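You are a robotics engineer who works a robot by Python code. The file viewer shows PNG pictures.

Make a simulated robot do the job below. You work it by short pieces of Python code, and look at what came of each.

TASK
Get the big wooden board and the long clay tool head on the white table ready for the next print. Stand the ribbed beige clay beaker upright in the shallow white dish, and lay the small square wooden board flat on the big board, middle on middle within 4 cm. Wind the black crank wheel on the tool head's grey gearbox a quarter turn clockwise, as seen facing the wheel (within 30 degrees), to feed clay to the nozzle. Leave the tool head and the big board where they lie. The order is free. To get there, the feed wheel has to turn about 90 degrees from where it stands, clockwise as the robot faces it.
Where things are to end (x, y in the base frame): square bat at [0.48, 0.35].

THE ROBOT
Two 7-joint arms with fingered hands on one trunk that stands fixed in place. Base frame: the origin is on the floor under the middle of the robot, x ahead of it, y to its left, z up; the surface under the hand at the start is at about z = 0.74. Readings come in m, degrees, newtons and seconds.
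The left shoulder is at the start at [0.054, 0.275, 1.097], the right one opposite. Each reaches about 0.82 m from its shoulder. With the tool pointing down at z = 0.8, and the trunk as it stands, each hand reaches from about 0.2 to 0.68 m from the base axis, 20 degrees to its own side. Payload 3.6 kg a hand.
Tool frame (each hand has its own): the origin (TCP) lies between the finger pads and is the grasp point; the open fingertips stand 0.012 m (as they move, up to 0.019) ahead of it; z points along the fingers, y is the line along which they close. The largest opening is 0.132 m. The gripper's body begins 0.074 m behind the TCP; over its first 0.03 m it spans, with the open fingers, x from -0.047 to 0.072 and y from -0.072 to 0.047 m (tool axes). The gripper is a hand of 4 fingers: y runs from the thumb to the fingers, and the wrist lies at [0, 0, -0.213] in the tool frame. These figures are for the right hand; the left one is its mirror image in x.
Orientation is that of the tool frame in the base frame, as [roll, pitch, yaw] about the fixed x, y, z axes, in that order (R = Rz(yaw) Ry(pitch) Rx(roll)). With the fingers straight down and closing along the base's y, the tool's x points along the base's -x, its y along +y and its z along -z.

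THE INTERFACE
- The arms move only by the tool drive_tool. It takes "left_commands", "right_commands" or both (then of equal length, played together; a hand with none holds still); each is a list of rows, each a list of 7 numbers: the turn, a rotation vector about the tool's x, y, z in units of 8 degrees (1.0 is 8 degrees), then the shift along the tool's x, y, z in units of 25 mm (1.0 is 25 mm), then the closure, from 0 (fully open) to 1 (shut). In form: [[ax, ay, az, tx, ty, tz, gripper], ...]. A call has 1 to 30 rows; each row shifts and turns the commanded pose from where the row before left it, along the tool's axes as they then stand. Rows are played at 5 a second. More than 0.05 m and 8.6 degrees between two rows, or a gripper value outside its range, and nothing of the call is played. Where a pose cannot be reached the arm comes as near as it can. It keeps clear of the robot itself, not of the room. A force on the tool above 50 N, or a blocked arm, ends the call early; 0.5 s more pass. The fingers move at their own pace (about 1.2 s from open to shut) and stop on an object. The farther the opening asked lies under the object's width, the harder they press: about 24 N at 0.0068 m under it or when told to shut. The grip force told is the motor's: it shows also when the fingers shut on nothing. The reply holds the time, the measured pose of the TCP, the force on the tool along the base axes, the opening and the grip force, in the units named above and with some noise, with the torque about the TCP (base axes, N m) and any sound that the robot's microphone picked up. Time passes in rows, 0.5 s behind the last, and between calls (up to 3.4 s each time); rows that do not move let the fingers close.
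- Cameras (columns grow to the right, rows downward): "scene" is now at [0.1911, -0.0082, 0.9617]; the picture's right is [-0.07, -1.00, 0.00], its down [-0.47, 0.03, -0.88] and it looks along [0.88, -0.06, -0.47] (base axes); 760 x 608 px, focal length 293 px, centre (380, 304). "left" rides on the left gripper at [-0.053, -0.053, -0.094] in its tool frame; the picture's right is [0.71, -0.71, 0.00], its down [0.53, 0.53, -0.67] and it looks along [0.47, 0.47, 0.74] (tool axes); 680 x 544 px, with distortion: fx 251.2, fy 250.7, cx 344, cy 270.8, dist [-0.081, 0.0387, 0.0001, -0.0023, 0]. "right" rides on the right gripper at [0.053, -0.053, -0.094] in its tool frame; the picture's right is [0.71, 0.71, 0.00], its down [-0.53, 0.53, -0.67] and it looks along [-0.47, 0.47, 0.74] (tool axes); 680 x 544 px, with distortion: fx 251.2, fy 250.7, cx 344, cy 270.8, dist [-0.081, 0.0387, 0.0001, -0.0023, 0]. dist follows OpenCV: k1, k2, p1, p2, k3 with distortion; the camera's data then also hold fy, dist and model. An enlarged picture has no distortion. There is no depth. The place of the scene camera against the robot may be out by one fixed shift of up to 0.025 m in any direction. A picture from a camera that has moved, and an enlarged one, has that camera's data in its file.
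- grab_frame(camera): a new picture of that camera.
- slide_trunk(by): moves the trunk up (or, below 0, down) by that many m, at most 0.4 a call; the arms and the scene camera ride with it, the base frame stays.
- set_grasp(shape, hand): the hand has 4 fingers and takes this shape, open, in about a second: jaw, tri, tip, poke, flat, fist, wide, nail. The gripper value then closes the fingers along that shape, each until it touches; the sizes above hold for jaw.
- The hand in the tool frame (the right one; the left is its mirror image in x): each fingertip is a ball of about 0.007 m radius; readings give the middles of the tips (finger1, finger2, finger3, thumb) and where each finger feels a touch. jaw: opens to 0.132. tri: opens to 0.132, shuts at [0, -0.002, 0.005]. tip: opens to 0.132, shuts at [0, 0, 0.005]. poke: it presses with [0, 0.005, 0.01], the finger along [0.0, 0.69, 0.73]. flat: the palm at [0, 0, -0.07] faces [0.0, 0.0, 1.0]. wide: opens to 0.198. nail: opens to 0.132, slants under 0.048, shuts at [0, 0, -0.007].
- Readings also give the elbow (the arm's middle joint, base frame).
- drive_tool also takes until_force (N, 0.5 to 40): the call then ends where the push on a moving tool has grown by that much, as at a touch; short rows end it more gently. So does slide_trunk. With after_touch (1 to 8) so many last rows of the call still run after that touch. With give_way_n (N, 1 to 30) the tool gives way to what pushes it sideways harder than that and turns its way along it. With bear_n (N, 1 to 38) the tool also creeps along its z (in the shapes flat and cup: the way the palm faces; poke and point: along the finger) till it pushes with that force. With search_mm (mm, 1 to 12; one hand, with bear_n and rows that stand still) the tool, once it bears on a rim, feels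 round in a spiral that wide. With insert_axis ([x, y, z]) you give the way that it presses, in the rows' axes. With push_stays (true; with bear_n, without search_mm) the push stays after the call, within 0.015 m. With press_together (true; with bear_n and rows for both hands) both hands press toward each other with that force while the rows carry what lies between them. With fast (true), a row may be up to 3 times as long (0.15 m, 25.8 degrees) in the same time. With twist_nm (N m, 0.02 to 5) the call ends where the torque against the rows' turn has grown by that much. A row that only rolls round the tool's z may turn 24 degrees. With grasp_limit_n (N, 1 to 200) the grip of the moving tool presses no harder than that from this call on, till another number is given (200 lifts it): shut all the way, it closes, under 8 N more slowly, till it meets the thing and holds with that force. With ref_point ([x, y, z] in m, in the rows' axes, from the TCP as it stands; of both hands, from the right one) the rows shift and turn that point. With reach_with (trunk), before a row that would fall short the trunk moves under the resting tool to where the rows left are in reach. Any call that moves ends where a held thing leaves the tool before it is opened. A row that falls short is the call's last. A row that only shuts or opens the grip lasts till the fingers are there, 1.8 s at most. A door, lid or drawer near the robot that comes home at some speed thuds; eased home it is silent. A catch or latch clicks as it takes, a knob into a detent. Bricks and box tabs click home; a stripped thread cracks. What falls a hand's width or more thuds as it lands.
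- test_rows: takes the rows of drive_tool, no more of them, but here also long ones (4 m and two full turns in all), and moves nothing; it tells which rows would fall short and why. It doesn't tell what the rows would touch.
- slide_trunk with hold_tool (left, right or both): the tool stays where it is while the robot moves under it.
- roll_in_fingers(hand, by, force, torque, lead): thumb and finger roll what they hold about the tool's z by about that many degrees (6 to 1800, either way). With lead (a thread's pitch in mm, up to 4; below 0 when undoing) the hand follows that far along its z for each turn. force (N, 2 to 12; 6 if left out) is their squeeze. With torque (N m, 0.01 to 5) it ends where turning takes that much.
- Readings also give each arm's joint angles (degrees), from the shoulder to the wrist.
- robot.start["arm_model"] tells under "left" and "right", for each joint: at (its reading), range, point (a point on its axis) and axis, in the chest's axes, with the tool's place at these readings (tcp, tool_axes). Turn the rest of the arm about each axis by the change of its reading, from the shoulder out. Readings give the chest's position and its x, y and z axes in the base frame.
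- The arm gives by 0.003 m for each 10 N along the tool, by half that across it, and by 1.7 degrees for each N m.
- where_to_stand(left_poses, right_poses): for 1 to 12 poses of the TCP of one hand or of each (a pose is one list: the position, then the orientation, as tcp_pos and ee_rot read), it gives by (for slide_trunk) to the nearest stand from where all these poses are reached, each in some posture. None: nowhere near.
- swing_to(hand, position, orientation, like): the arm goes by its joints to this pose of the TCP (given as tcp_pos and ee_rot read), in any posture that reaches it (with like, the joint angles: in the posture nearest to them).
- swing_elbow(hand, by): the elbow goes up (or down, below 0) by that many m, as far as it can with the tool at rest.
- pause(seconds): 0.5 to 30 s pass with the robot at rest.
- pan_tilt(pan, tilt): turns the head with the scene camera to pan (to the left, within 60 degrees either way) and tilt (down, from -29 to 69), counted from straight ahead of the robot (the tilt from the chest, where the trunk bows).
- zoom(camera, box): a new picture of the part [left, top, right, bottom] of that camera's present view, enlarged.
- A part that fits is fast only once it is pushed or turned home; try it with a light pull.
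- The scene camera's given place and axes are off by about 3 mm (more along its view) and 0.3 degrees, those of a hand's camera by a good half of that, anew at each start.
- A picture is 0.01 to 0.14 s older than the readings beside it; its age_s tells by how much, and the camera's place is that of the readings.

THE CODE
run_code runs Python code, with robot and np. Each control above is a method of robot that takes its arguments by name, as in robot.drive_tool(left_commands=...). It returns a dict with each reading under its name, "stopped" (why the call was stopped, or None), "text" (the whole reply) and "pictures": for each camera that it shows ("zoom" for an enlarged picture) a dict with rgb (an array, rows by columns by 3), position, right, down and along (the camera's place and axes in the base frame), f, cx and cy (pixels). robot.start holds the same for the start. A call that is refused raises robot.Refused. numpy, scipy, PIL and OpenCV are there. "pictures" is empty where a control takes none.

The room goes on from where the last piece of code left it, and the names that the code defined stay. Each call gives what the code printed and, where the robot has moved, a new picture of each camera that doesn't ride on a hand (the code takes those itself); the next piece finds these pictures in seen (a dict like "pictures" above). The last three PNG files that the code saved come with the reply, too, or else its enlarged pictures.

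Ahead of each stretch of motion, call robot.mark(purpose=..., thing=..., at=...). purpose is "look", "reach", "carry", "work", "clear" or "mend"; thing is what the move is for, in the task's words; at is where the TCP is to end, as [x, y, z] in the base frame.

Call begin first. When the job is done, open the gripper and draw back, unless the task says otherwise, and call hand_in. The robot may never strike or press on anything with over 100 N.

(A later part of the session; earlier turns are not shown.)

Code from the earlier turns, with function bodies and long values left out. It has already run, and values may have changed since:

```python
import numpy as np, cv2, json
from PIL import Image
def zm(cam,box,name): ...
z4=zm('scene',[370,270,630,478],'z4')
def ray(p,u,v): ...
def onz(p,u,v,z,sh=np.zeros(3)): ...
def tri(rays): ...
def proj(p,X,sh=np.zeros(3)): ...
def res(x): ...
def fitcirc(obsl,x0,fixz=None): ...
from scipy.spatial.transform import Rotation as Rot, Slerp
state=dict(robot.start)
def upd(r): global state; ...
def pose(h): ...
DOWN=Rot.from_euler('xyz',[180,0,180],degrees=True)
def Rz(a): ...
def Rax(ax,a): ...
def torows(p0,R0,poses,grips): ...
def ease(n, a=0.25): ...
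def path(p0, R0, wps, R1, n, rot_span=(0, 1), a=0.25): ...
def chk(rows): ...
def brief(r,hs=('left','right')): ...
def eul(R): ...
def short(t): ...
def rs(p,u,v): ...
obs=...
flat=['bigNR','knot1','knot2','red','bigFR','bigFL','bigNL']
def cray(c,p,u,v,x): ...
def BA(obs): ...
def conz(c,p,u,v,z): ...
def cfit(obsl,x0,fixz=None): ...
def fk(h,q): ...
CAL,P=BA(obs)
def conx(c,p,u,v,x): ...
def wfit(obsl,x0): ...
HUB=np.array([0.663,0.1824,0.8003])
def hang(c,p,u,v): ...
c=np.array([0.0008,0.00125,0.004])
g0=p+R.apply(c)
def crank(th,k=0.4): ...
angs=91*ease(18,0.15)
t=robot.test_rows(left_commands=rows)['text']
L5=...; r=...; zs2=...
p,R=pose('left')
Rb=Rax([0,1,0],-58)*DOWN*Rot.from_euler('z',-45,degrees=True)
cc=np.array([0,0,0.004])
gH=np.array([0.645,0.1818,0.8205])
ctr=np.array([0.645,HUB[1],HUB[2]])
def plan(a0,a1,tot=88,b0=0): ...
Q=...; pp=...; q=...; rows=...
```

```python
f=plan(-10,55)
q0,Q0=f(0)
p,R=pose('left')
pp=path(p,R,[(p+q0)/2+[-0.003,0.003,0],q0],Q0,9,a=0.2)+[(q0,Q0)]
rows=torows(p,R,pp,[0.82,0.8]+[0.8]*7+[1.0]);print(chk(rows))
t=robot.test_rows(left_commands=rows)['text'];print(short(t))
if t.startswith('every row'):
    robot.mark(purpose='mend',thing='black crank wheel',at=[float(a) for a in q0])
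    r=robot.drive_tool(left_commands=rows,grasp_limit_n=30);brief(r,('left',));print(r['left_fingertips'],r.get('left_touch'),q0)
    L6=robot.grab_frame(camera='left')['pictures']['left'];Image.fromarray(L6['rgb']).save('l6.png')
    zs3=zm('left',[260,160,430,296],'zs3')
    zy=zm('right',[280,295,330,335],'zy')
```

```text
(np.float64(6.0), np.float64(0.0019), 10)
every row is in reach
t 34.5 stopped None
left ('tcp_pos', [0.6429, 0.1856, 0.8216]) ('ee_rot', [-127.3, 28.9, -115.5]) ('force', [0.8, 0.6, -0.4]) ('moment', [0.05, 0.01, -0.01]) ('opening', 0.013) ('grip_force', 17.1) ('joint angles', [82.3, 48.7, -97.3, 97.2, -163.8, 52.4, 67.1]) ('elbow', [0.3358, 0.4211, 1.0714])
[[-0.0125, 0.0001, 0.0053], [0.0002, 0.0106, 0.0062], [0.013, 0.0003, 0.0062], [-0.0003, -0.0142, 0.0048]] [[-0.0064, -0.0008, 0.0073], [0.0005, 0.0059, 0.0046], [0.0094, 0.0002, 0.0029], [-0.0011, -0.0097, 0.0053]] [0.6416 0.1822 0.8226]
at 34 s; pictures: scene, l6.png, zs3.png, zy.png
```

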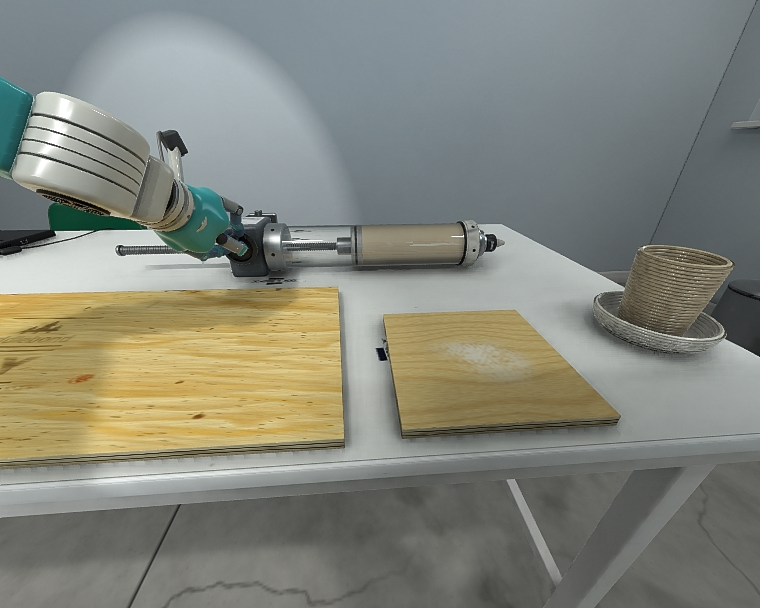

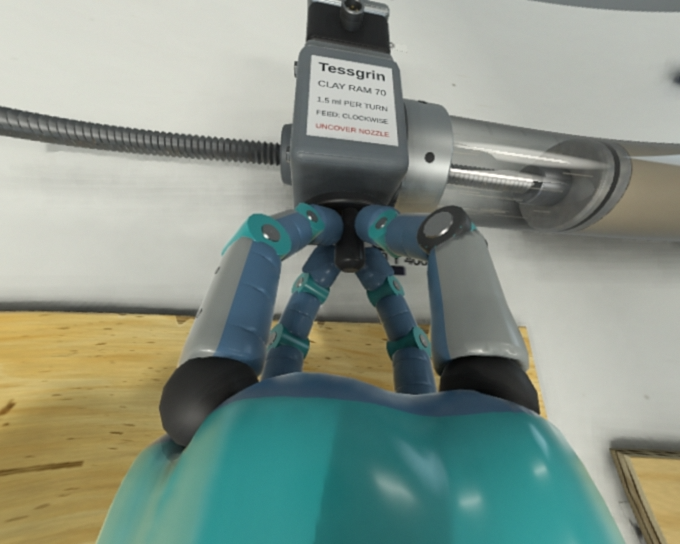

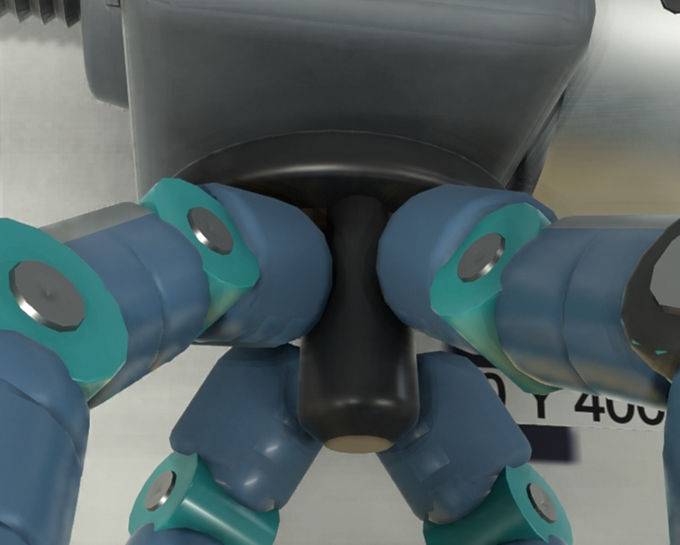

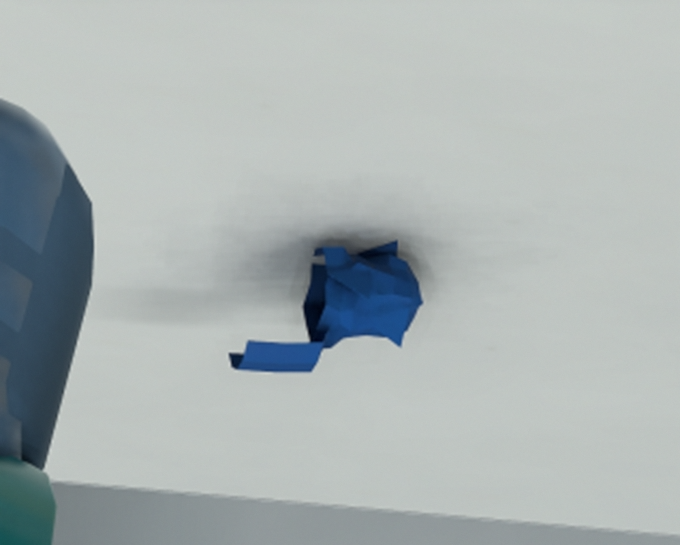

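```python
p,R=pose('left')
tp=np.array(state['left_fingertips']);cc=np.array([(tp[0,0]+tp[2,0])/2,(tp[1,1]+tp[3,1])/2,0.005])
g0=p+R.apply(cc);print('grip centre',g0,hang('l',zs3,358,443))
ctr=np.array([g0[0],g0[1]-0.0002,g0[2]-0.0203]);print(ctr)
tot=90;k=65/tot
def f(th):
    Q=Rax([1,0,0],k*th)*R*Rot.from_euler('z',(1-k)*th/R.as_matrix()[0,2],degrees=True)
    g=ctr+Rax([1,0,0],th).apply(g0-ctr)
    return g-Q.apply(cc),Q
angs=tot*ease(22,0.15)
pp=[f(a) for a in angs]
rows=torows(p,R,pp,[1.0]*len(pp));print(chk(rows),pp[-1][0])
t=robot.test_rows(left_commands=rows)['text'];print(short(t))
if t.startswith('every row'):
    robot.mark(purpose='work',thing='black crank wheel',at=[float(a) for a in pp[-1][0]])
    r=robot.drive_tool(left_commands=rows,until_force=18);brief(r,('left',));print(r['left_fingertips'],r.get('left_touch'));print([l for l in r['text'].split('\n') if 'sound' in l or 'heard' in l])
    L7=robot.grab_frame(camera='left')['pictures']['left'];Image.fromarray(L7['rgb']).save('l7.png')
    zs4=zm('left',[260,160,430,296],'zs4')
    zt4=zm('scene',[170,180,300,300],'zt4')
```

```text
grip centre [0.6477 0.1839 0.8201] (array([0.6324, 0.1812, 0.8208]), np.float64(3.4471998272553925), np.float64(0.020568136193027265))
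[0.6477 0.1837 0.7998]
(np.float64(4.9), np.float64(0.0018), 22) [0.6434 0.1623 0.8028]
every row is in reach
t 39.4 stopped None
left ('tcp_pos', [0.6445, 0.1617, 0.8058]) ('ee_rot', [113.0, 43.4, 133.9]) ('force', [1.8, 5.6, 1.4]) ('moment', [-0.23, -0.51, -0.1]) ('opening', 0.0123) ('grip_force', 23.4) ('joint angles', [96.7, 15.8, -124.9, 76.2, -143.9, 82.0, 4.8]) ('elbow', [0.3648, 0.2367, 1.0811])
[[-0.0117, 0.0, 0.004], [-0.0001, 0.0078, 0.0056], [0.0126, -0.0009, 0.0057], [0.0004, -0.0125, 0.0039]] [[-0.0088, -0.0031, 0.0091], [0.0003, 0.0032, 0.0038], [0.0089, -0.0007, 0.0043], [0.0, -0.0102, 0.0051]]
[]
at 39 s; pictures: scene, l7.png, zs4.png, zt4.png
```

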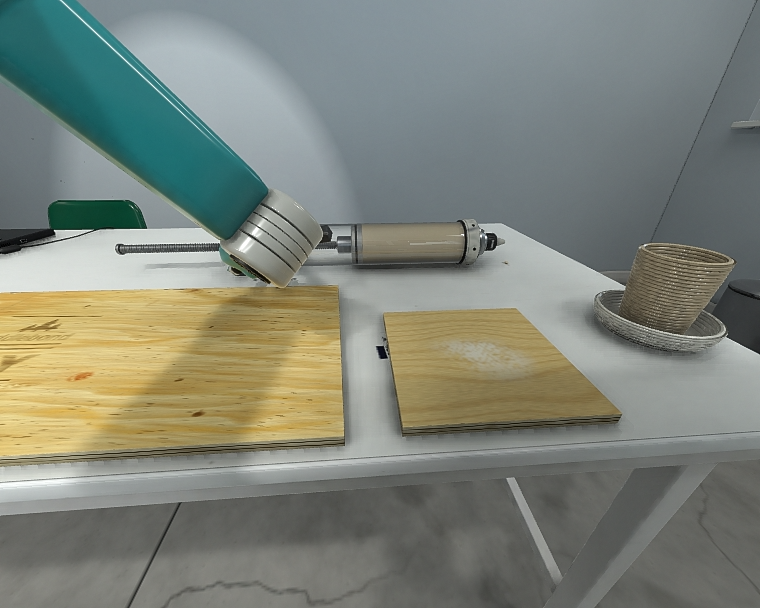

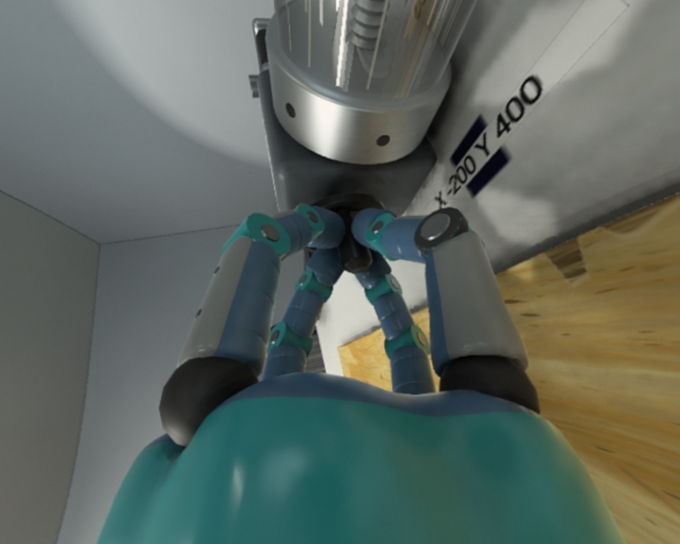

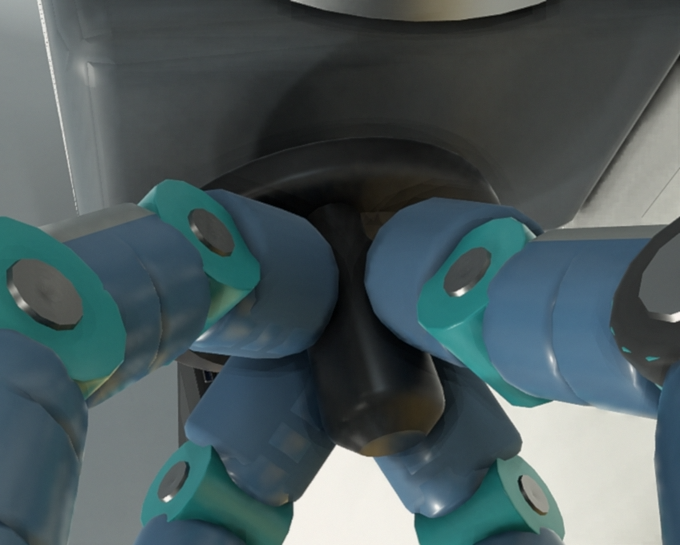

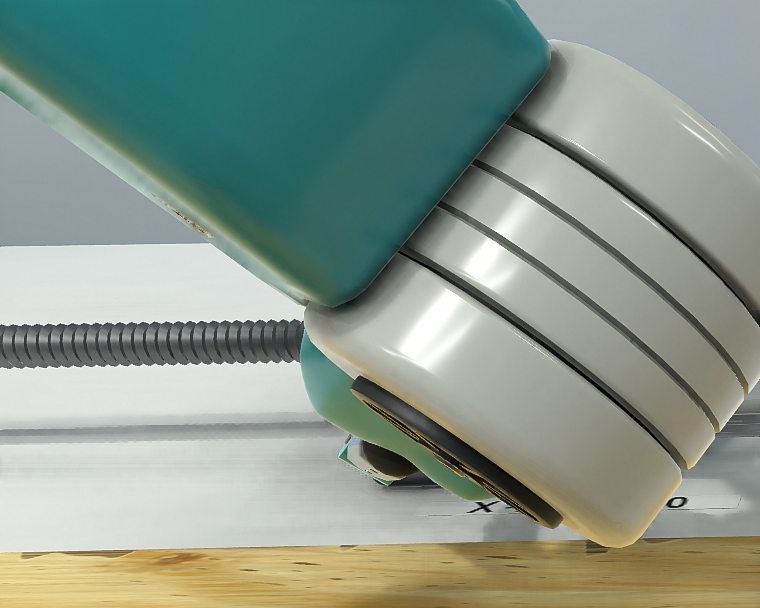

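```python
print(hang('l',zs4,398,441))
for x in (0.631,0.633,0.635): print(conx('l',zs4,398,441,x))
p,R=pose('left')
tp=np.array(state['left_fingertips']);cc=np.array([(tp[0,0]+tp[2,0])/2,(tp[1,1]+tp[3,1])/2,0.005])
g=p+R.apply(cc);d=g-ctr;print(g,np.degrees(np.arctan2(-d[1],d[2])))
print([p+R.apply(v) for v in tp])
zv2=zm('scene',[430,205,530,285],'zv2')
```

```text
(array([0.6324, 0.1587, 0.8009]), np.float64(88.56744919649242), np.float64(0.023752338446453036))
[0.631  0.1544 0.8022]
[0.633  0.1605 0.8003]
[0.635  0.1665 0.7985]
[0.6489 0.1625 0.8025] 82.71237566802856
[array([0.6538, 0.1574, 0.8127]), array([0.6481, 0.1698, 0.8095]), array([0.6431, 0.1702, 0.7949]), array([0.6496, 0.1546, 0.7961])]
at 39 s; pictures: zv2.png
```

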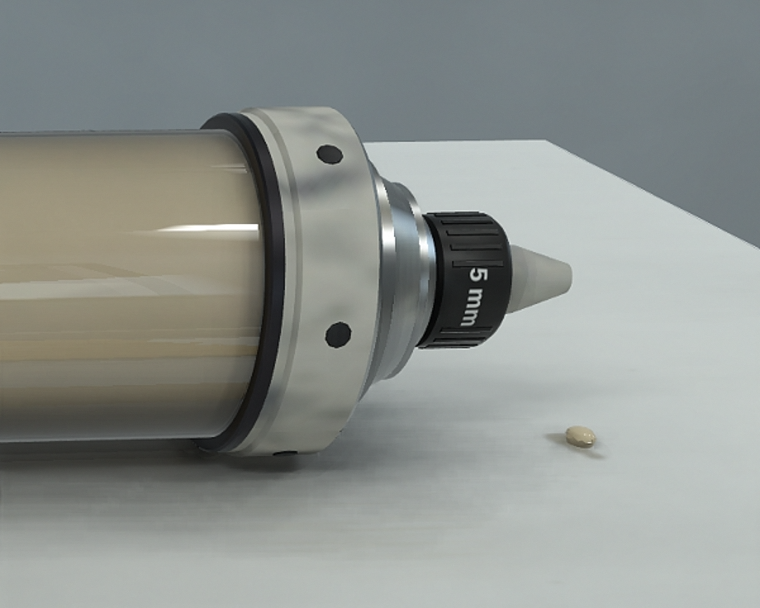

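```python
SB=np.array([0.4287,-0.1313])
p,R=pose('left')
back=p+[-0.04,-0.004,0.008]
for yaw in (0,-90,90):
    RB=Rz(yaw-0.3)*DOWN
    print('yaw',yaw,'turn',np.degrees((RB*R.inv()).magnitude()))
    for zr_ in (0.82,0.86,0.90,0.95,1.0,1.05):
        pp=[(back,R)]+path(back,R,[[0.53,0.08,0.90],[0.45,-0.08,max(0.93,zr_)],[*SB,max(0.92,zr_)]],RB,20,(0,0.8),a=0.1)+path(np.r_[SB,max(0.92,zr_)],RB,[[*SB,zr_]],RB,6,a=0)
        rows=torows(p,R,pp,[0.8]*len(pp))
        print('  ',zr_,chk(rows),short(robot.test_rows(left_commands=rows)['text'])[:190])
```

```text
yaw 0 turn 75.0407337251573
   0.82 (np.float64(5.2), np.float64(0.041), 27) left hand would fall short: row 20 (row 20: the arm would meet the robot's body; short by 0.007 m and 0.0 degrees; the last pose is in reach with the trunk moved by -0.2 m; with reach_with t
   0.86 (np.float64(5.2), np.float64(0.041), 27) left hand would fall short: row 20 (row 20: the arm would meet the robot's body; short by 0.007 m and 0.0 degrees; the last pose is in reach with the trunk moved by -0.2 m; with reach_with t
   0.9 (np.float64(5.2), np.float64(0.041), 27) left hand would fall short: row 20 (row 20: the arm would meet the robot's body; short by 0.007 m and 0.0 degrees; the last pose is in reach with the trunk moved by -0.2 m; with reach_with t
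   0.95 (np.float64(5.2), np.float64(0.041), 27) left hand would fall short: row 20, 21 (row 20: the arm would meet the robot's body; short by 0.01 m and 0.0 degrees; no clear posture reaches the last pose from here; it does with the tool 
   1.0 (np.float64(5.2), np.float64(0.041), 27) left hand would fall short: row 19, 20, 21 (row 19: the arm would meet the robot's body; short by 0.004 m and 0.0 degrees; no clear posture reaches the last pose from here; it does with the 
   1.05 (np.float64(5.2), np.float64(0.041), 27) left hand would fall short: row 19, 20, 21 (row 19: the arm would meet the robot's body; short by 0.02 m and 0.0 degrees; no clear posture reaches the last pose from here; it does with the t
yaw -90 turn 100.25417418501988
   0.82 (np.float64(7.0), np.float64(0.041), 27) left hand would fall short: row 19 (row 19: the arm would meet the robot's body; short by 0.009 m and 0.0 degrees; the last pose is in reach with the trunk moved by -0.25 m; with reach_with 
   0.86 (np.float64(7.0), np.float64(0.041), 27) left hand would fall short: row 19 (row 19: the arm would meet the robot's body; short by 0.009 m and 0.0 degrees; the last pose is in reach with the trunk moved by -0.2 m; with reach_with t
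   0.9 (np.float64(7.0), np.float64(0.041), 27) left hand would fall short: row 19 (row 19: the arm would meet the robot's body; short by 0.009 m and 0.0 degrees; the last pose is in reach with the trunk moved by -0.2 m; with reach_with t
   0.95 (np.float64(7.0), np.float64(0.041), 27) left hand would fall short: row 19, 21 (row 19: the arm would meet the robot's body; short by 0.01 m and 0.0 degrees; no clear posture reaches the last pose from here; it does with the tool 
   1.0 (np.float64(7.0), np.float64(0.041), 27) left hand would fall short: row 19, 21 (row 19: the arm would meet the robot's body; short by 0.019 m and 0.0 degrees; no clear posture reaches the last pose from here; it does with the tool
   1.05 (np.float64(7.0), np.float64(0.041), 27) left hand would fall short: row 18, 19, 20, 21 (row 18: the arm would meet the robot's body; short by 0.006 m and 0.0 degrees; no clear posture reaches the last pose from here; it does with 
yaw 90 turn 122.55367208422814
   0.82 (np.float64(8.5), np.float64(0.041), 27) left hand would fall short: row 20, 21 (row 20: the arm would meet the robot's body; short by 0.004 m and 0.0 degrees; the last pose is in reach with the trunk moved by -0.05 m; with reach_w
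   0.86 (np.float64(8.5), np.float64(0.041), 27) left hand would fall short: row 20, 21 (row 20: the arm would meet the robot's body; short by 0.004 m and 0.0 degrees; the last pose is in reach with the trunk moved by -0.25 m; with reach_w
   0.9 (np.float64(8.5), np.float64(0.041), 27) left hand would fall short: row 20, 21 (row 20: the arm would meet the robot's body; short by 0.004 m and 0.0 degrees; the last pose is in reach with the trunk moved by -0.25 m; with reach_w
   0.95 (np.float64(8.5), np.float64(0.041), 27) left hand would fall short: row 20, 21 (row 20: the arm would meet the robot's body; short by 0.008 m and 0.0 degrees; no clear posture reaches the last pose from here; it does with the tool
   1.0 (np.float64(8.5), np.float64(0.041), 27) left hand would fall short: row 20, 21 (row 20: the arm would meet the robot's body; short by 0.018 m and 0.0 degrees; no clear posture reaches the last pose from here; it does with the tool
   1.05 (np.float64(8.5), np.float64(0.041), 27) left hand would fall short: row 19, 20, 21 (row 19: the arm would meet the robot's body; short by 0.023 m and 0.0 degrees; no clear posture reaches the last pose from here; it does with the
at 39 s; pictures: scene
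```

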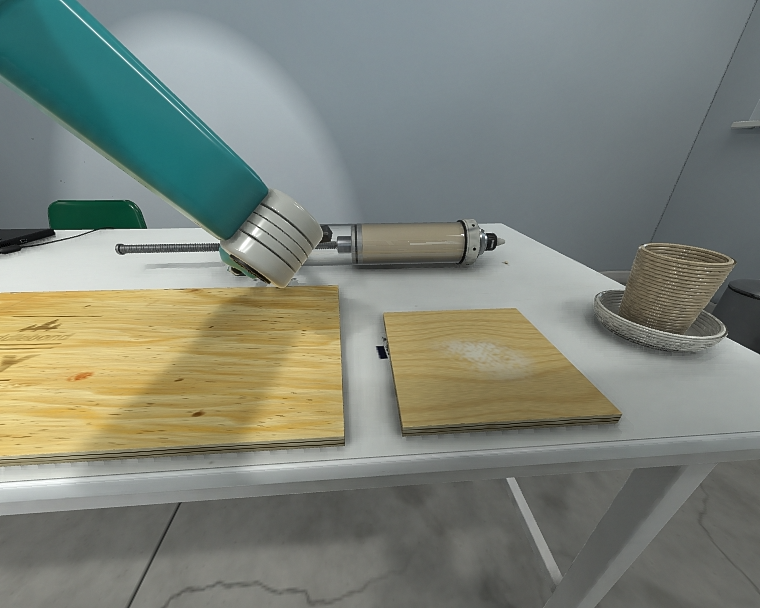

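```python
p,R=pose('left')
for yaw in (0,-90):
    RB=Rz(yaw-0.3)*DOWN
    for zr_ in (0.736,0.78,0.83):
      for y in (-0.131,-0.12,-0.11,-0.10,-0.09):
        pp=[(back,R)]+path(back,R,[[0.53,0.10,0.88],[0.45,0.0,0.83],[SB[0],-0.04,zr_]],RB,17,(0,0.85),a=0)+path(np.r_[SB[0],-0.04,zr_],RB,[[SB[0],y,zr_]],RB,12,a=0.2)
        rows=torows(p,R,pp,[0.8]*len(pp))
        t=short(robot.test_rows(left_commands=rows)['text'])
        print(yaw,zr_,y,t[:200])
        if t.startswith('every'): break
for z in (0.73,0.74,0.76,0.79):
  for yaw in (0,-90,90,180):
    print(z,yaw,robot.where_to_stand(left_poses=[[*map(float,SB),z]+eul(Rz(yaw)*DOWN)])['text'],end=' | ')
  print()
```

```text
0 0.736 -0.131 left hand would fall short: row 28, 29 (row 28: the arm would meet the robot's body; short by 0.007 m and 0.0 degrees; the last pose is in reach with the trunk moved by -0.1 m; with reach_with the rob
0 0.736 -0.12 every row is in reach
0 0.78 -0.131 left hand would fall short: row 29 (row 29: the arm would meet the robot's body; short by 0.006 m and 0.0 degrees; the last pose is in reach with the trunk moved by -0.25 m; with reach_with the robot 
0 0.78 -0.12 every row is in reach
0 0.83 -0.131 left hand would fall short: row 29 (row 29: the arm would meet the robot's body; short by 0.004 m and 0.0 degrees; the last pose is in reach with the trunk moved by -0.2 m; with reach_with the robot l
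0 0.83 -0.12 every row is in reach
-90 0.736 -0.131 left hand would fall short: row 28, 29 (row 28: the arm would meet the robot's body; short by 0.009 m and 0.0 degrees; the last pose is in reach with the trunk moved by -0.1 m; with reach_with the rob
-90 0.736 -0.12 left hand would fall short: row 29 (row 29: the arm would meet the robot's body; short by 0.005 m and 0.0 degrees; the last pose is in reach with the trunk moved by -0.05 m; with reach_with the robot 
-90 0.736 -0.11 every row is in reach
-90 0.78 -0.131 left hand would fall short: row 27 (row 27: the arm would meet the robot's body; short by 0.01 m and 0.0 degrees; the last pose is in reach with the trunk moved by -0.25 m; with reach_with the robot l
-90 0.78 -0.12 every row is in reach
-90 0.83 -0.131 left hand would fall short: row 27 (row 27: the arm would meet the robot's body; short by 0.008 m and 0.0 degrees; the last pose is in reach with the trunk moved by -0.2 m; with reach_with the robot l
-90 0.83 -0.12 every row is in reach
0.73 0 by: -0.3 | 0.73 -90 by: -0.3 | 0.73 90 by: -0.3 | 0.73 180 by: -0.3 | 
0.74 0 by: -0.1 | 0.74 -90 by: -0.1 | 0.74 90 by: -0.1 | 0.74 180 by: -0.1 | 
0.76 0 by: -0.1 | 0.76 -90 by: -0.1 | 0.76 90 by: -0.1 | 0.76 180 by: -0.1 | 
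0.79 0 by: -0.3 | 0.79 -90 by: -0.3 | 0.79 90 by: -0.1 | 0.79 180 by: -0.1 |
at 39 s; pictures: scene
```

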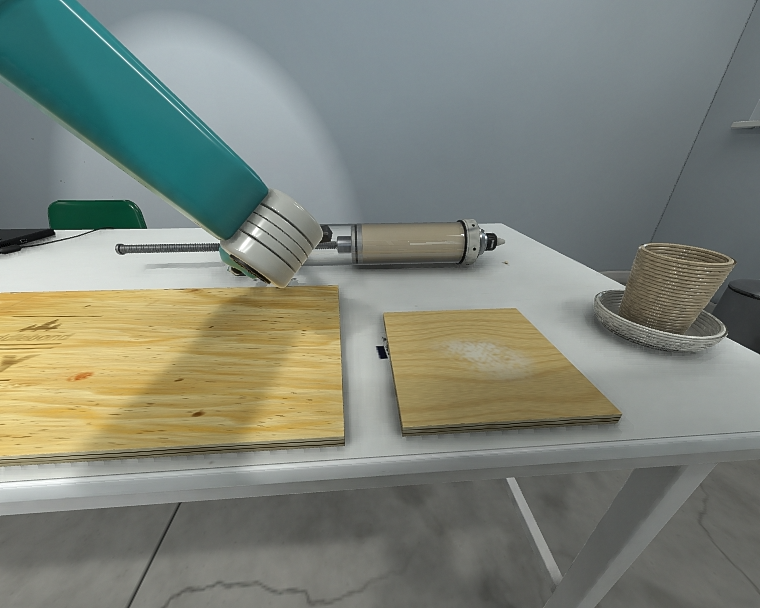

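```python
p,R=pose('left')
RB=Rz(-0.3)*DOWN
b1=p+[-0.012,-0.001,0.0];b2=p+[-0.04,-0.004,0.008]
pp=[(p,R),(p,R),(p+[-0.004,0,0],R),(b1,R),(p+[-0.025,-0.002,0.002],R),(b2,R)]
rows=torows(p,R,pp,[0.85,0.78,0.78,0.76,0.74,0.7])
PB=np.array([0.43,-0.095,0.97])
p2=path(b2,R,[[0.55,0.10,0.87],PB],RB,15,(0.05,0.95),a=0.2)
rows2=torows(b2,R,p2,list(np.linspace(0.65,0,15)))
print(chk(rows+rows2))
t=robot.test_rows(left_commands=rows+rows2)['text'];print(short(t))
if t.startswith('every row'):
    robot.mark(purpose='clear',thing='black crank wheel',at=[float(a) for a in b2])
    r=robot.drive_tool(left_commands=rows);brief(r,('left',))
    L8=robot.grab_frame(camera='left')['pictures']['left'];Image.fromarray(L8['rgb']).save('l8.png')
    zs5=zm('left',[260,110,430,246],'zs5')
```

```text
(np.float64(6.9), np.float64(0.0296), 21)
every row is in reach
t 42.5 stopped None
left ('tcp_pos', [0.6003, 0.1565, 0.8124]) ('ee_rot', [113.9, 42.5, 134.1]) ('force', [0.2, -0.5, -0.5]) ('moment', [0.01, 0.01, 0.01]) ('opening', 0.0399) ('grip_force', 0.0) ('joint angles', [99.3, 17.5, -124.1, 87.8, -142.9, 88.6, 8.5]) ('elbow', [0.3623, 0.2402, 1.0949])
at 42 s; pictures: scene, l8.png, zs5.png
```

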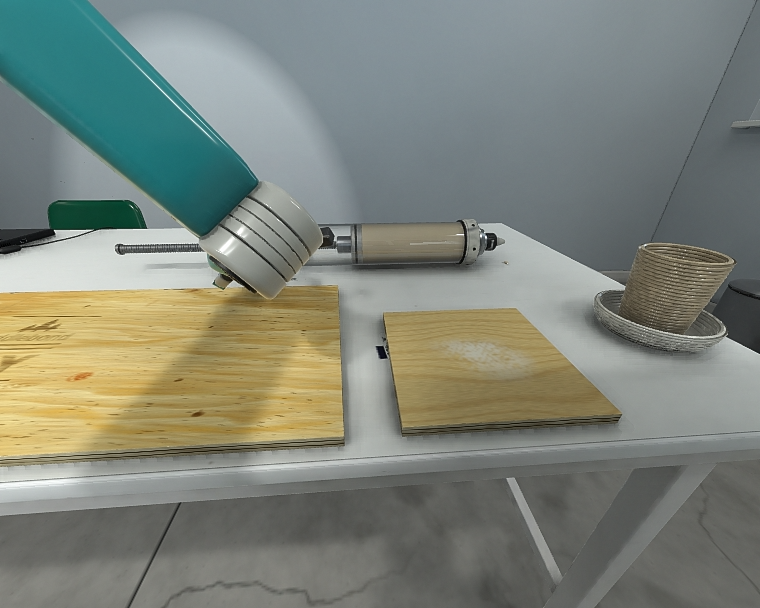

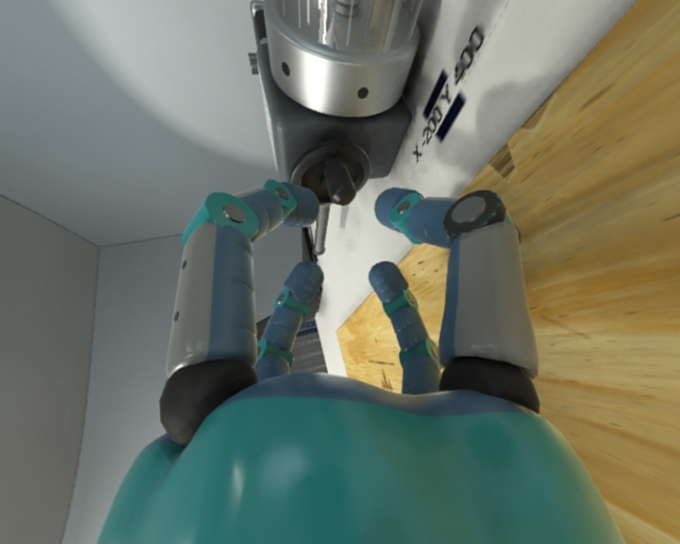

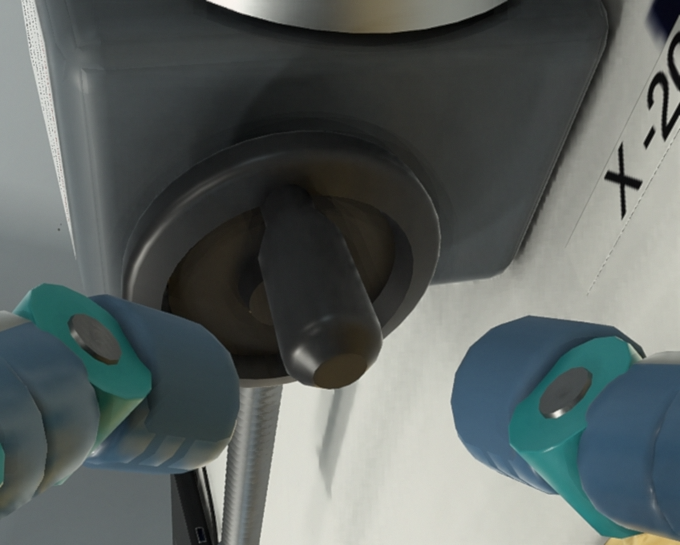

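```python
a=hang('l',zs5,341,369);print(a)
if 70<a[1]<110:
    p,R=pose('left')
    p2=path(p,R,[[0.55,0.10,0.87],PB],RB,15,(0.05,0.95),a=0.2)
    rows2=torows(p,R,p2,list(np.linspace(0.65,0,15)))
    t=robot.test_rows(left_commands=rows2)['text'];print(short(t))
    if t.startswith('every row'):
        robot.mark(purpose='reach',thing='small square wooden board',at=[0.429,-0.131,0.737])
        r=robot.drive_tool(left_commands=rows2);brief(r,('left',))
        r=robot.set_grasp(shape='wide',hand='left');brief(r,('left',));print(r['left_fingertips'])
        L9=robot.grab_frame(camera='left')['pictures']['left'];Image.fromarray(L9['rgb']).save('l9.png')
        zW1=zm('scene',[205,205,295,285],'zW1')
        zx=zm('scene',[360,0,760,320],'zx')
```

```text
(array([0.6324, 0.159 , 0.8014]), np.float64(87.2762957526641), np.float64(0.0234557290993155))
every row is in reach
t 45.8 stopped None
left ('tcp_pos', [0.4309, -0.0966, 0.9675]) ('ee_rot', [179.9, 0.1, 179.9]) ('force', [0.3, 0.5, -1.0]) ('moment', [-0.02, 0.04, 0.01]) ('opening', 0.1316) ('grip_force', 0.2) ('joint angles', [110.2, 10.4, -74.3, 65.8, -76.2, 92.2, -11.7]) ('elbow', [0.3446, 0.1777, 1.1652])
t 46.7 stopped None
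left ('tcp_pos', [0.4313, -0.0962, 0.9672]) ('ee_rot', [179.9, 0.1, -180.0]) ('force', [-0.6, 0.5, 0.5]) ('moment', [-0.01, 0.03, 0.01]) ('opening', 0.1933) ('grip_force', 0.1) ('joint angles', [110.2, 10.4, -74.3, 65.8, -76.3, 92.1, -11.7]) ('elbow', [0.3446, 0.1777, 1.1652])
[[-0.1026, -0.0001, -0.0172], [0.0007, 0.1032, -0.0173], [0.1009, 0.0007, -0.015], [-0.0002, -0.1031, -0.0169]]
at 47 s; pictures: scene, l9.png, zW1.png, zx.png
```

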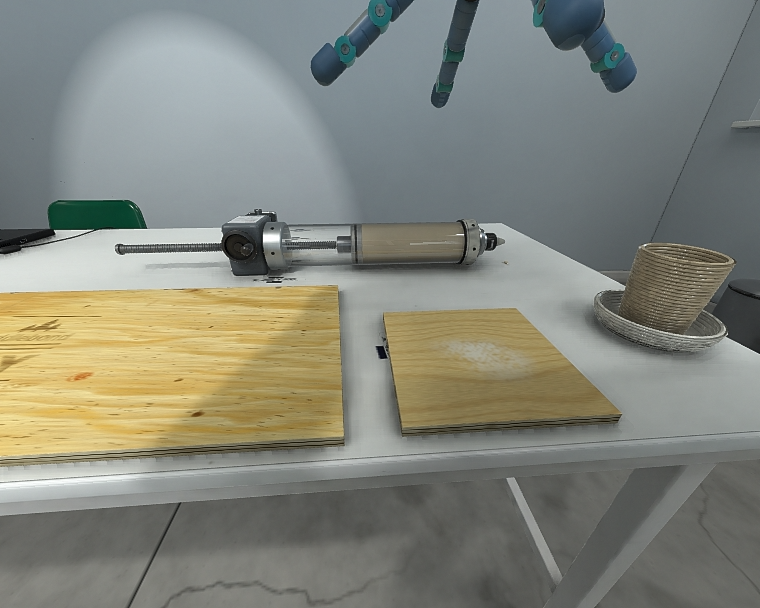

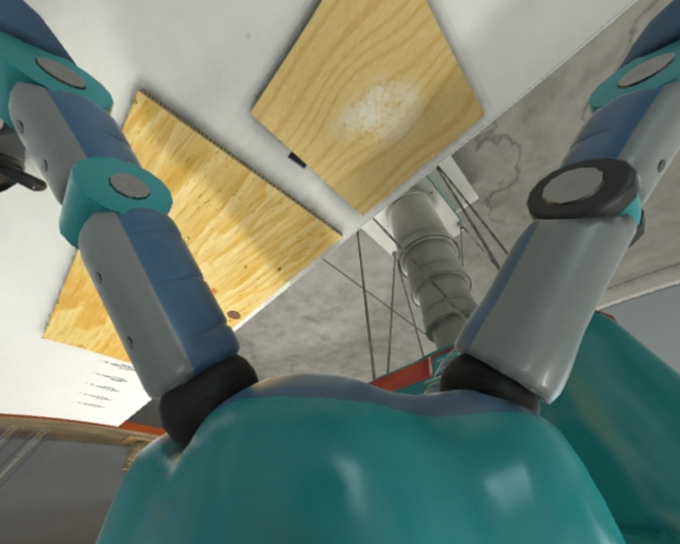

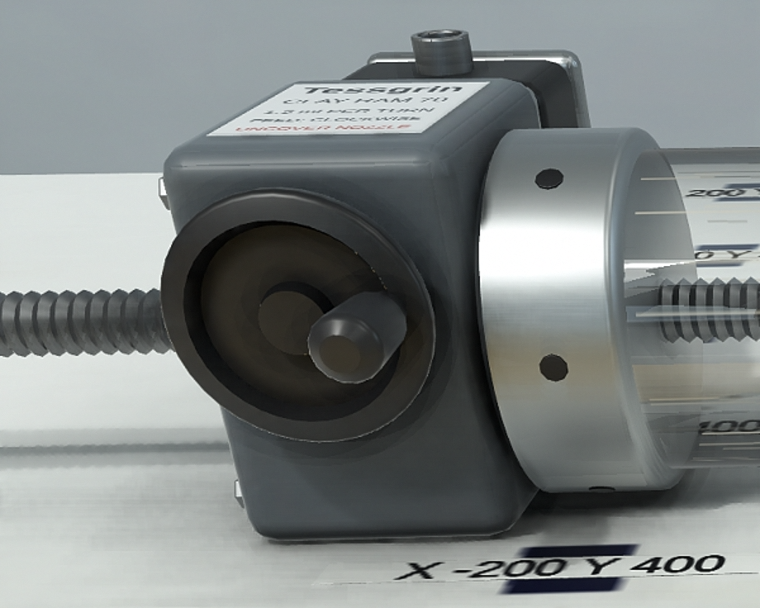

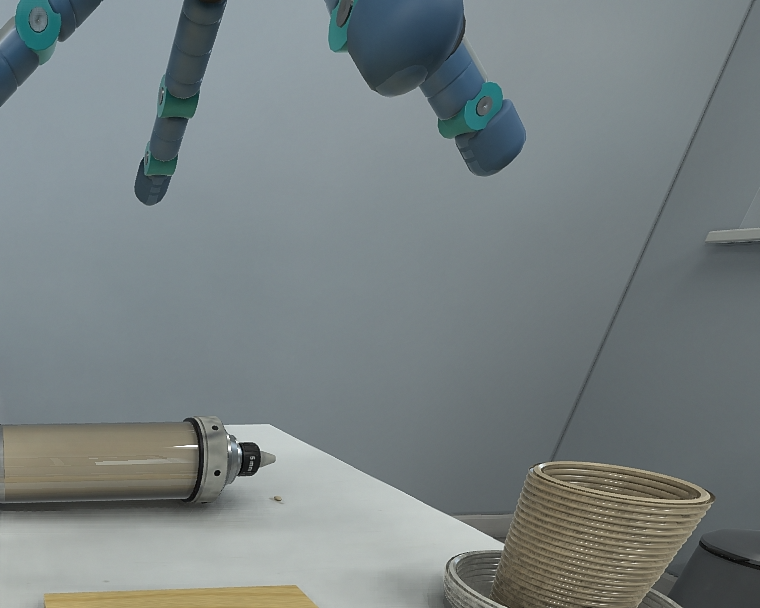

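```python
print(hang('s',zW1,338,353))
S1=seen['scene']
for nm,pts in (('y+',[(380,12),(345,48),(323,70)]),):
    X=[conx('s',S1,u,v,0.431) for u,v in pts];print(nm,X)
    for a,b in zip(X,X[1:]): print(np.degrees(np.arctan2(b[1]-a[1],a[2]-b[2])))
z10=zm('scene',[290,0,410,96],'z10')
z11=zm('left',[235,0,500,220],'z11')
z12=zm('scene',[370,270,630,478],'z12')
```

```text
(array([0.6324, 0.1615, 0.8027]), np.float64(83.3928931399245), np.float64(0.021040515927742507))
y+ [array([ 0.431 , -0.0314,  1.0164]), array([ 0.431 , -0.0088,  0.9987]), array([0.431 , 0.0062, 0.9873])]
51.97233882963521
52.70390937525768
at 47 s; pictures: z10.png, z11.png, z12.png
```

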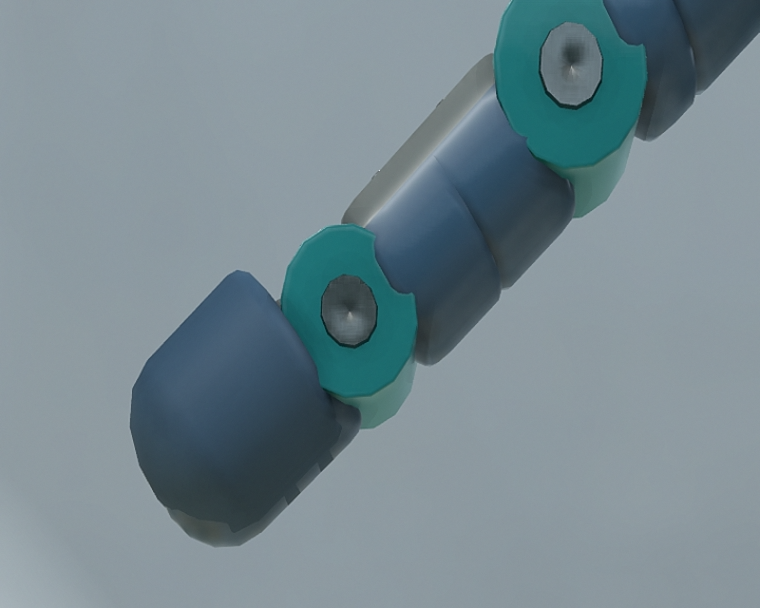

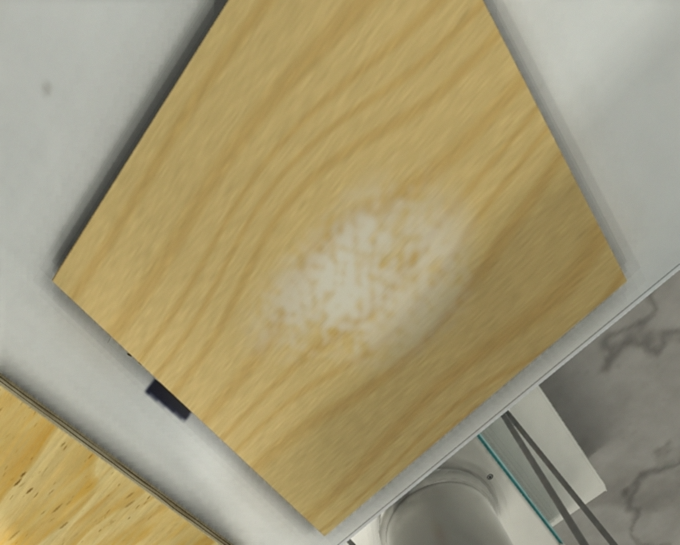

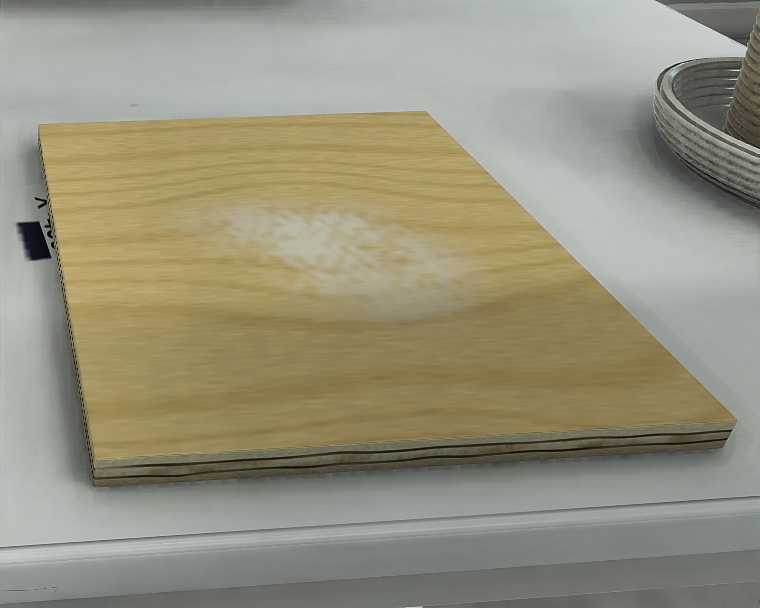

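```python
obs['smFL']+=[('l',z11,53,280),('s',z12,39,125)]
obs['smNL']+=[('l',z11,326,534),('s',z12,94,461)]
obs['smFR']+=[('s',z12,428,111)]
obs['smNR']=[('l',z11,626,279),('s',z12,736,420),('s',z4,732,431)]
flat+=['smFL','smNL','smFR','smNR']
CAL,P=BA(obs)
robot.mark(purpose='look',thing='small square wooden board',at=state['left_tcp_pos'])
r=robot.drive_tool(left_commands=[[0,0,0,0,0,0,0.09]]);brief(r,('left',));print(r['left_fingertips'])
z13=zm('scene',[290,0,450,128],'z13')
```

```text
scene [-0.0068 -0.006  -0.0171] [-0.1169 -0.0448 -0.0251] 
left [-0.0001  0.0019  0.0024] [-0.2647 -0.0165  0.0201] 
right [-0.0035 -0.0013  0.0009] [ 0.1162  0.1378 -0.0741] 
board z 0.7508323496655621 0.0011463696882222983 max res 2.04614107080288 rms 0.4420768679787474
bigNR [0.3333 0.0023 0.7507] [0.0012 0.0012 0.0012]
knot1 [0.3621 0.1208 0.7509] [0.0011 0.0012 0.0012]
knot2 [0.4036 0.1573 0.7509] [0.001  0.0011 0.0012]
red [0.4149 0.2509 0.7509] [0.0011 0.0015 0.0012]
smNL [ 0.3377 -0.0423  0.7508] [0.0011 0.0011 0.0012]
smFL [ 0.5178 -0.0422  0.7507] [0.0011 0.0011 0.0012]
smFR [ 0.5166 -0.222   0.7509] [0.0015 0.0015 0.0012]
bigFR [0.6084 0.0222 0.7508] [0.0013 0.0012 0.0012]
coin [0.3525 0.2889 0.7518] [0.0016 0.0041 0.0037]
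hend [0.6321 0.1828 0.8197] [0.0013 0.001  0.0012]
hub [0.6619 0.1821 0.7995] [0.0017 0.0012 0.0013]
socket [0.791  0.1818 0.8354] [0.0017 0.0012 0.0014]
labFL [0.752  0.2046 0.8311] [0.0016 0.0011 0.0013]
labFR [0.7498 0.1588 0.8319] [0.0016 0.0011 0.0013]
bigFL [0.6194 0.6767 0.7508] [0.0021 0.0029 0.0012]
bigNL [0.3365 0.6816 0.7508] [0.002  0.003  0.0012]
smNR [ 0.3379 -0.222   0.7509] [0.0013 0.0013 0.0012]
t 48.4 stopped None
left ('tcp_pos', [0.4313, -0.0962, 0.9672]) ('ee_rot', [179.9, 0.1, 179.9]) ('force', [0.5, -0.7, 0.5]) ('moment', [0.01, 0.02, 0.03]) ('opening', 0.1775) ('grip_force', 0.0) ('joint angles', [110.2, 10.4, -74.3, 65.8, -76.3, 92.1, -11.7]) ('elbow', [0.3446, 0.1777, 1.1652])
[[-0.0948, -0.0003, -0.0096], [0.0004, 0.0964, -0.01], [0.0957, 0.0003, -0.01], [-0.0001, -0.0953, -0.0105]]
at 48 s; pictures: scene, z13.png
```

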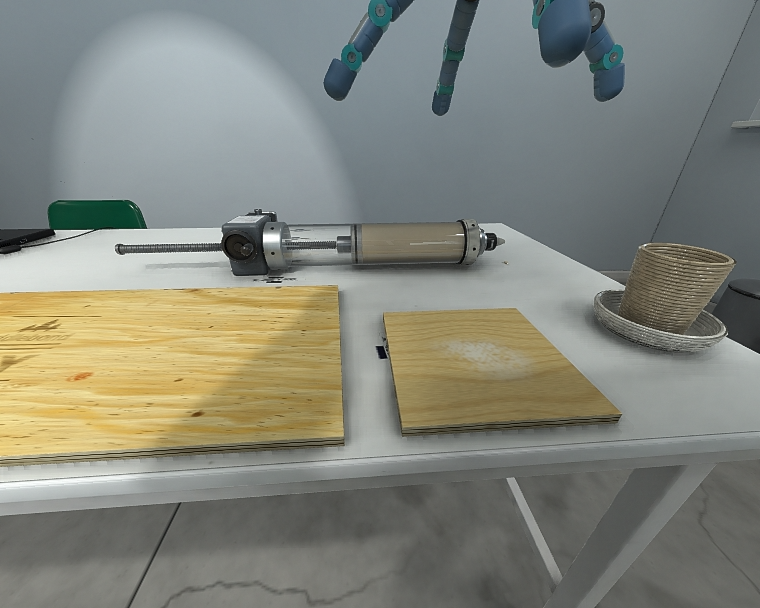

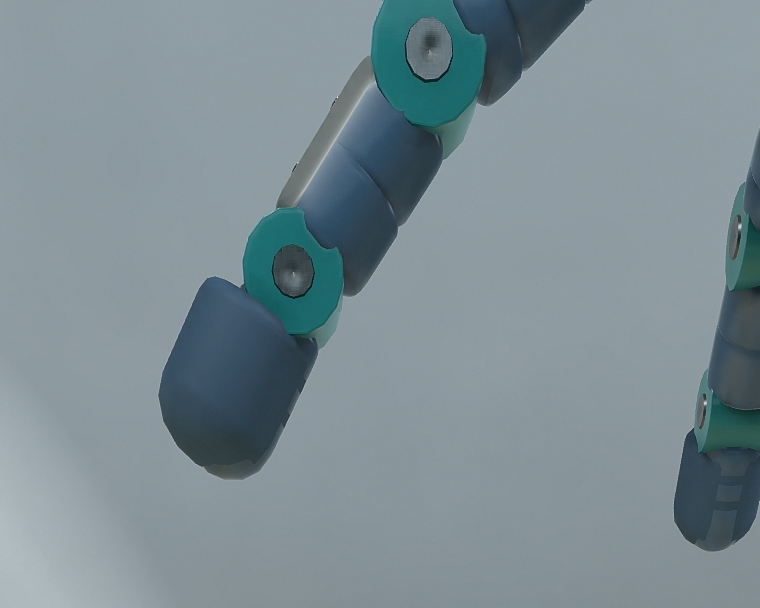

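```python
X=[conx('s',z13,u,v,x) for u,v,x in ((430,48,0.424),(293,270,0.424),(228,410,0.431))]
print([round(float(np.degrees(np.arctan2(b[1]-a[1],a[2]-b[2]))),1) for a,b in zip(X,X[1:])])
SB=np.mean([P[k] for k in('smNL','smFL','smFR','smNR')],axis=0);print(SB)
BIG=np.mean([P[k] for k in('bigNL','bigFL','bigFR','bigNR')],axis=0);print(BIG)
MR=np.array([-0.0175,-0.0175,0.012]);ML=np.array([0.0175,0.0175,0.012])
def RRt(t,yaw=-45): return Rax([1,0,0],t)*Rz(yaw)*DOWN
def RLt(t): return Rax([1,0,0],-t)*Rz(-45)*DOWN
def hp(c,gap,tR,tL,yawR=-45):
    # c: board middle at the height of the ball centres
    Qr,Ql=RRt(tR,yawR),RLt(tL)
    mr=MR if yawR==-45 else np.array([-0.0175,0.0175,0.012])
    return (c+[0,-0.097-gap,0]-Qr.apply(mr),Qr),(c+[0,0.097+gap,0]-Ql.apply(ML),Ql)
pr,Rr=pose('right');pl,Rl=pose('left')
c0=np.array([SB[0],SB[1],0.747])
for tR1,goal in ((40,[0.475,0.345]),(45,[0.475,0.345]),(50,[0.475,0.345]),(55,[0.475,0.345]),(50,[0.47,0.34])):
    r0,l0=hp(c0,0.008,25,25)
    rp=path(pr,Rr,[[0.425,-0.27,0.93],r0[0]+[0,0,0.04],r0[0]],r0[1],12,(0,0.7),a=0)
    lp=path(pl,Rl,[l0[0]+[0,0,0.04],l0[0]],l0[1],12,(0,0.7),a=0)
    c1=np.r_[goal,0.759]
    cs=path(c0,DOWN,[c0+[0.005,0.005,0.035],[0.46,0.1,0.79],c1+[0,-0.005,0.02],c1],DOWN,18,a=0.15)
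    for c,_ in cs:
        u=np.clip((c[1]-0.0)/(goal[1]-0.03),0,1)
        a,b=hp(c,0,25+(tR1-25)*u,25);rp.append(a);lp.append(b)
    rr=torows(pr,Rr,rp,[0]*30);lr=torows(pl,Rl,lp,[0]*30)
    print(tR1,goal,chk(rr),chk(lr),robot.test_rows(right_commands=rr,left_commands=lr)['text'].split('fingertips')[0][:330])
```

```text
[39.4, 35.0]
[ 0.4275 -0.1322  0.7508]
[0.4744 0.3457 0.7508]
40 [0.475, 0.345] (np.float64(3.6), np.float64(0.0425), 30) (np.float64(6.1), np.float64(0.0429), 30) right hand would fall short: row 28, 29, 30 (row 28: the arm would meet the robot's body; short by 0.015 m and 0.0 degrees; no clear posture reaches the last pose from here; it does with the tool turned by [21.0, -16.0, -14.0] degrees about the base axes; with reach_with the robot looks for a place from which the rows are in rea
45 [0.475, 0.345] (np.float64(3.6), np.float64(0.0424), 30) (np.float64(6.1), np.float64(0.0429), 30) right hand would fall short: row 29, 30 (row 29: the arm would meet the robot's body; short by 0.014 m and 0.0 degrees; no clear posture reaches the last pose from here; it does with the tool turned by [11.0, -8.0, -7.0] degrees about the base axes; with reach_with the robot looks for a place from which the rows are in reach)
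le
50 [0.475, 0.345] (np.float64(3.6), np.float64(0.0423), 30) (np.float64(6.1), np.float64(0.0429), 30) right hand would fall short: row 30 (row 30: the arm would meet the robot's body; short by 0.005 m and 0.0 degrees; no clear posture reaches the last pose from here; it does with the tool turned by [11.0, -7.0, -8.0] degrees about the base axes; with reach_with the robot looks for a place from which the rows are in reach)
left 
55 [0.475, 0.345] (np.float64(4.0), np.float64(0.0422), 30) (np.float64(6.1), np.float64(0.0429), 30) every row is in reach
left 
50 [0.47, 0.34] (np.float64(3.6), np.float64(0.0419), 30) (np.float64(6.1), np.float64(0.0424), 30) every row is in reach
left
at 48 s; pictures: scene
```

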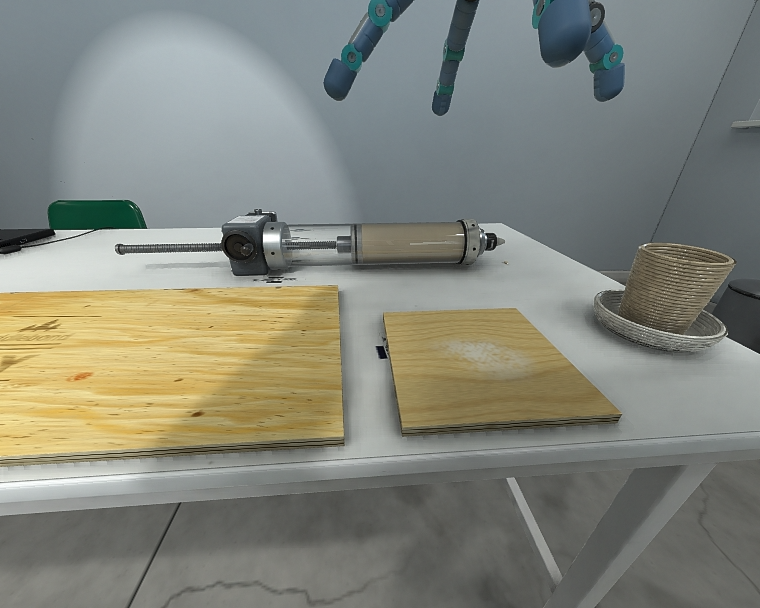

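```python
robot.mark(purpose='reach',thing='small square wooden board',at=[0.4275,-0.04,0.77])
r=robot.set_grasp(shape='flat',hand='left');upd(r)
r=robot.set_grasp(shape='flat',hand='right');brief(r);print(r['left_fingertips'],r['right_fingertips'])
z14=zm('scene',[360,0,620,208],'z14')
```

```text
t 50.2 stopped None
left ('tcp_pos', [0.4313, -0.0962, 0.9672]) ('ee_rot', [179.9, 0.1, -180.0]) ('force', [-0.3, -0.5, -0.1]) ('moment', [-0.01, -0.01, 0.02]) ('opening', 0.1262) ('grip_force', 0.2) ('joint angles', [110.2, 10.4, -74.3, 65.8, -76.3, 92.1, -11.7]) ('elbow', [0.3446, 0.1777, 1.1652])
right ('tcp_pos', [0.4187, -0.4621, 1.0471]) ('ee_rot', [169.2, -0.1, 160.1]) ('force', [-0.1, 0.3, 0.5]) ('moment', [0.0, 0.05, -0.04]) ('opening', 0.0) ('grip_force', 0.1) ('joint angles', [92.6, 99.3, -71.3, 95.4, 117.1, -95.7, -49.5]) ('elbow', [0.13, -0.5628, 1.1865])
[[-0.0177, 0.0008, 0.012], [-0.0003, 0.0248, 0.0145], [0.0186, 0.0002, 0.0134], [0.0002, 0.0187, -0.0039]] [[0.0211, 0.0001, 0.0127], [0.0005, 0.0255, 0.0139], [-0.0236, 0.0, 0.0139], [0.0002, 0.019, -0.0045]]
at 50 s; pictures: scene, z14.png
```

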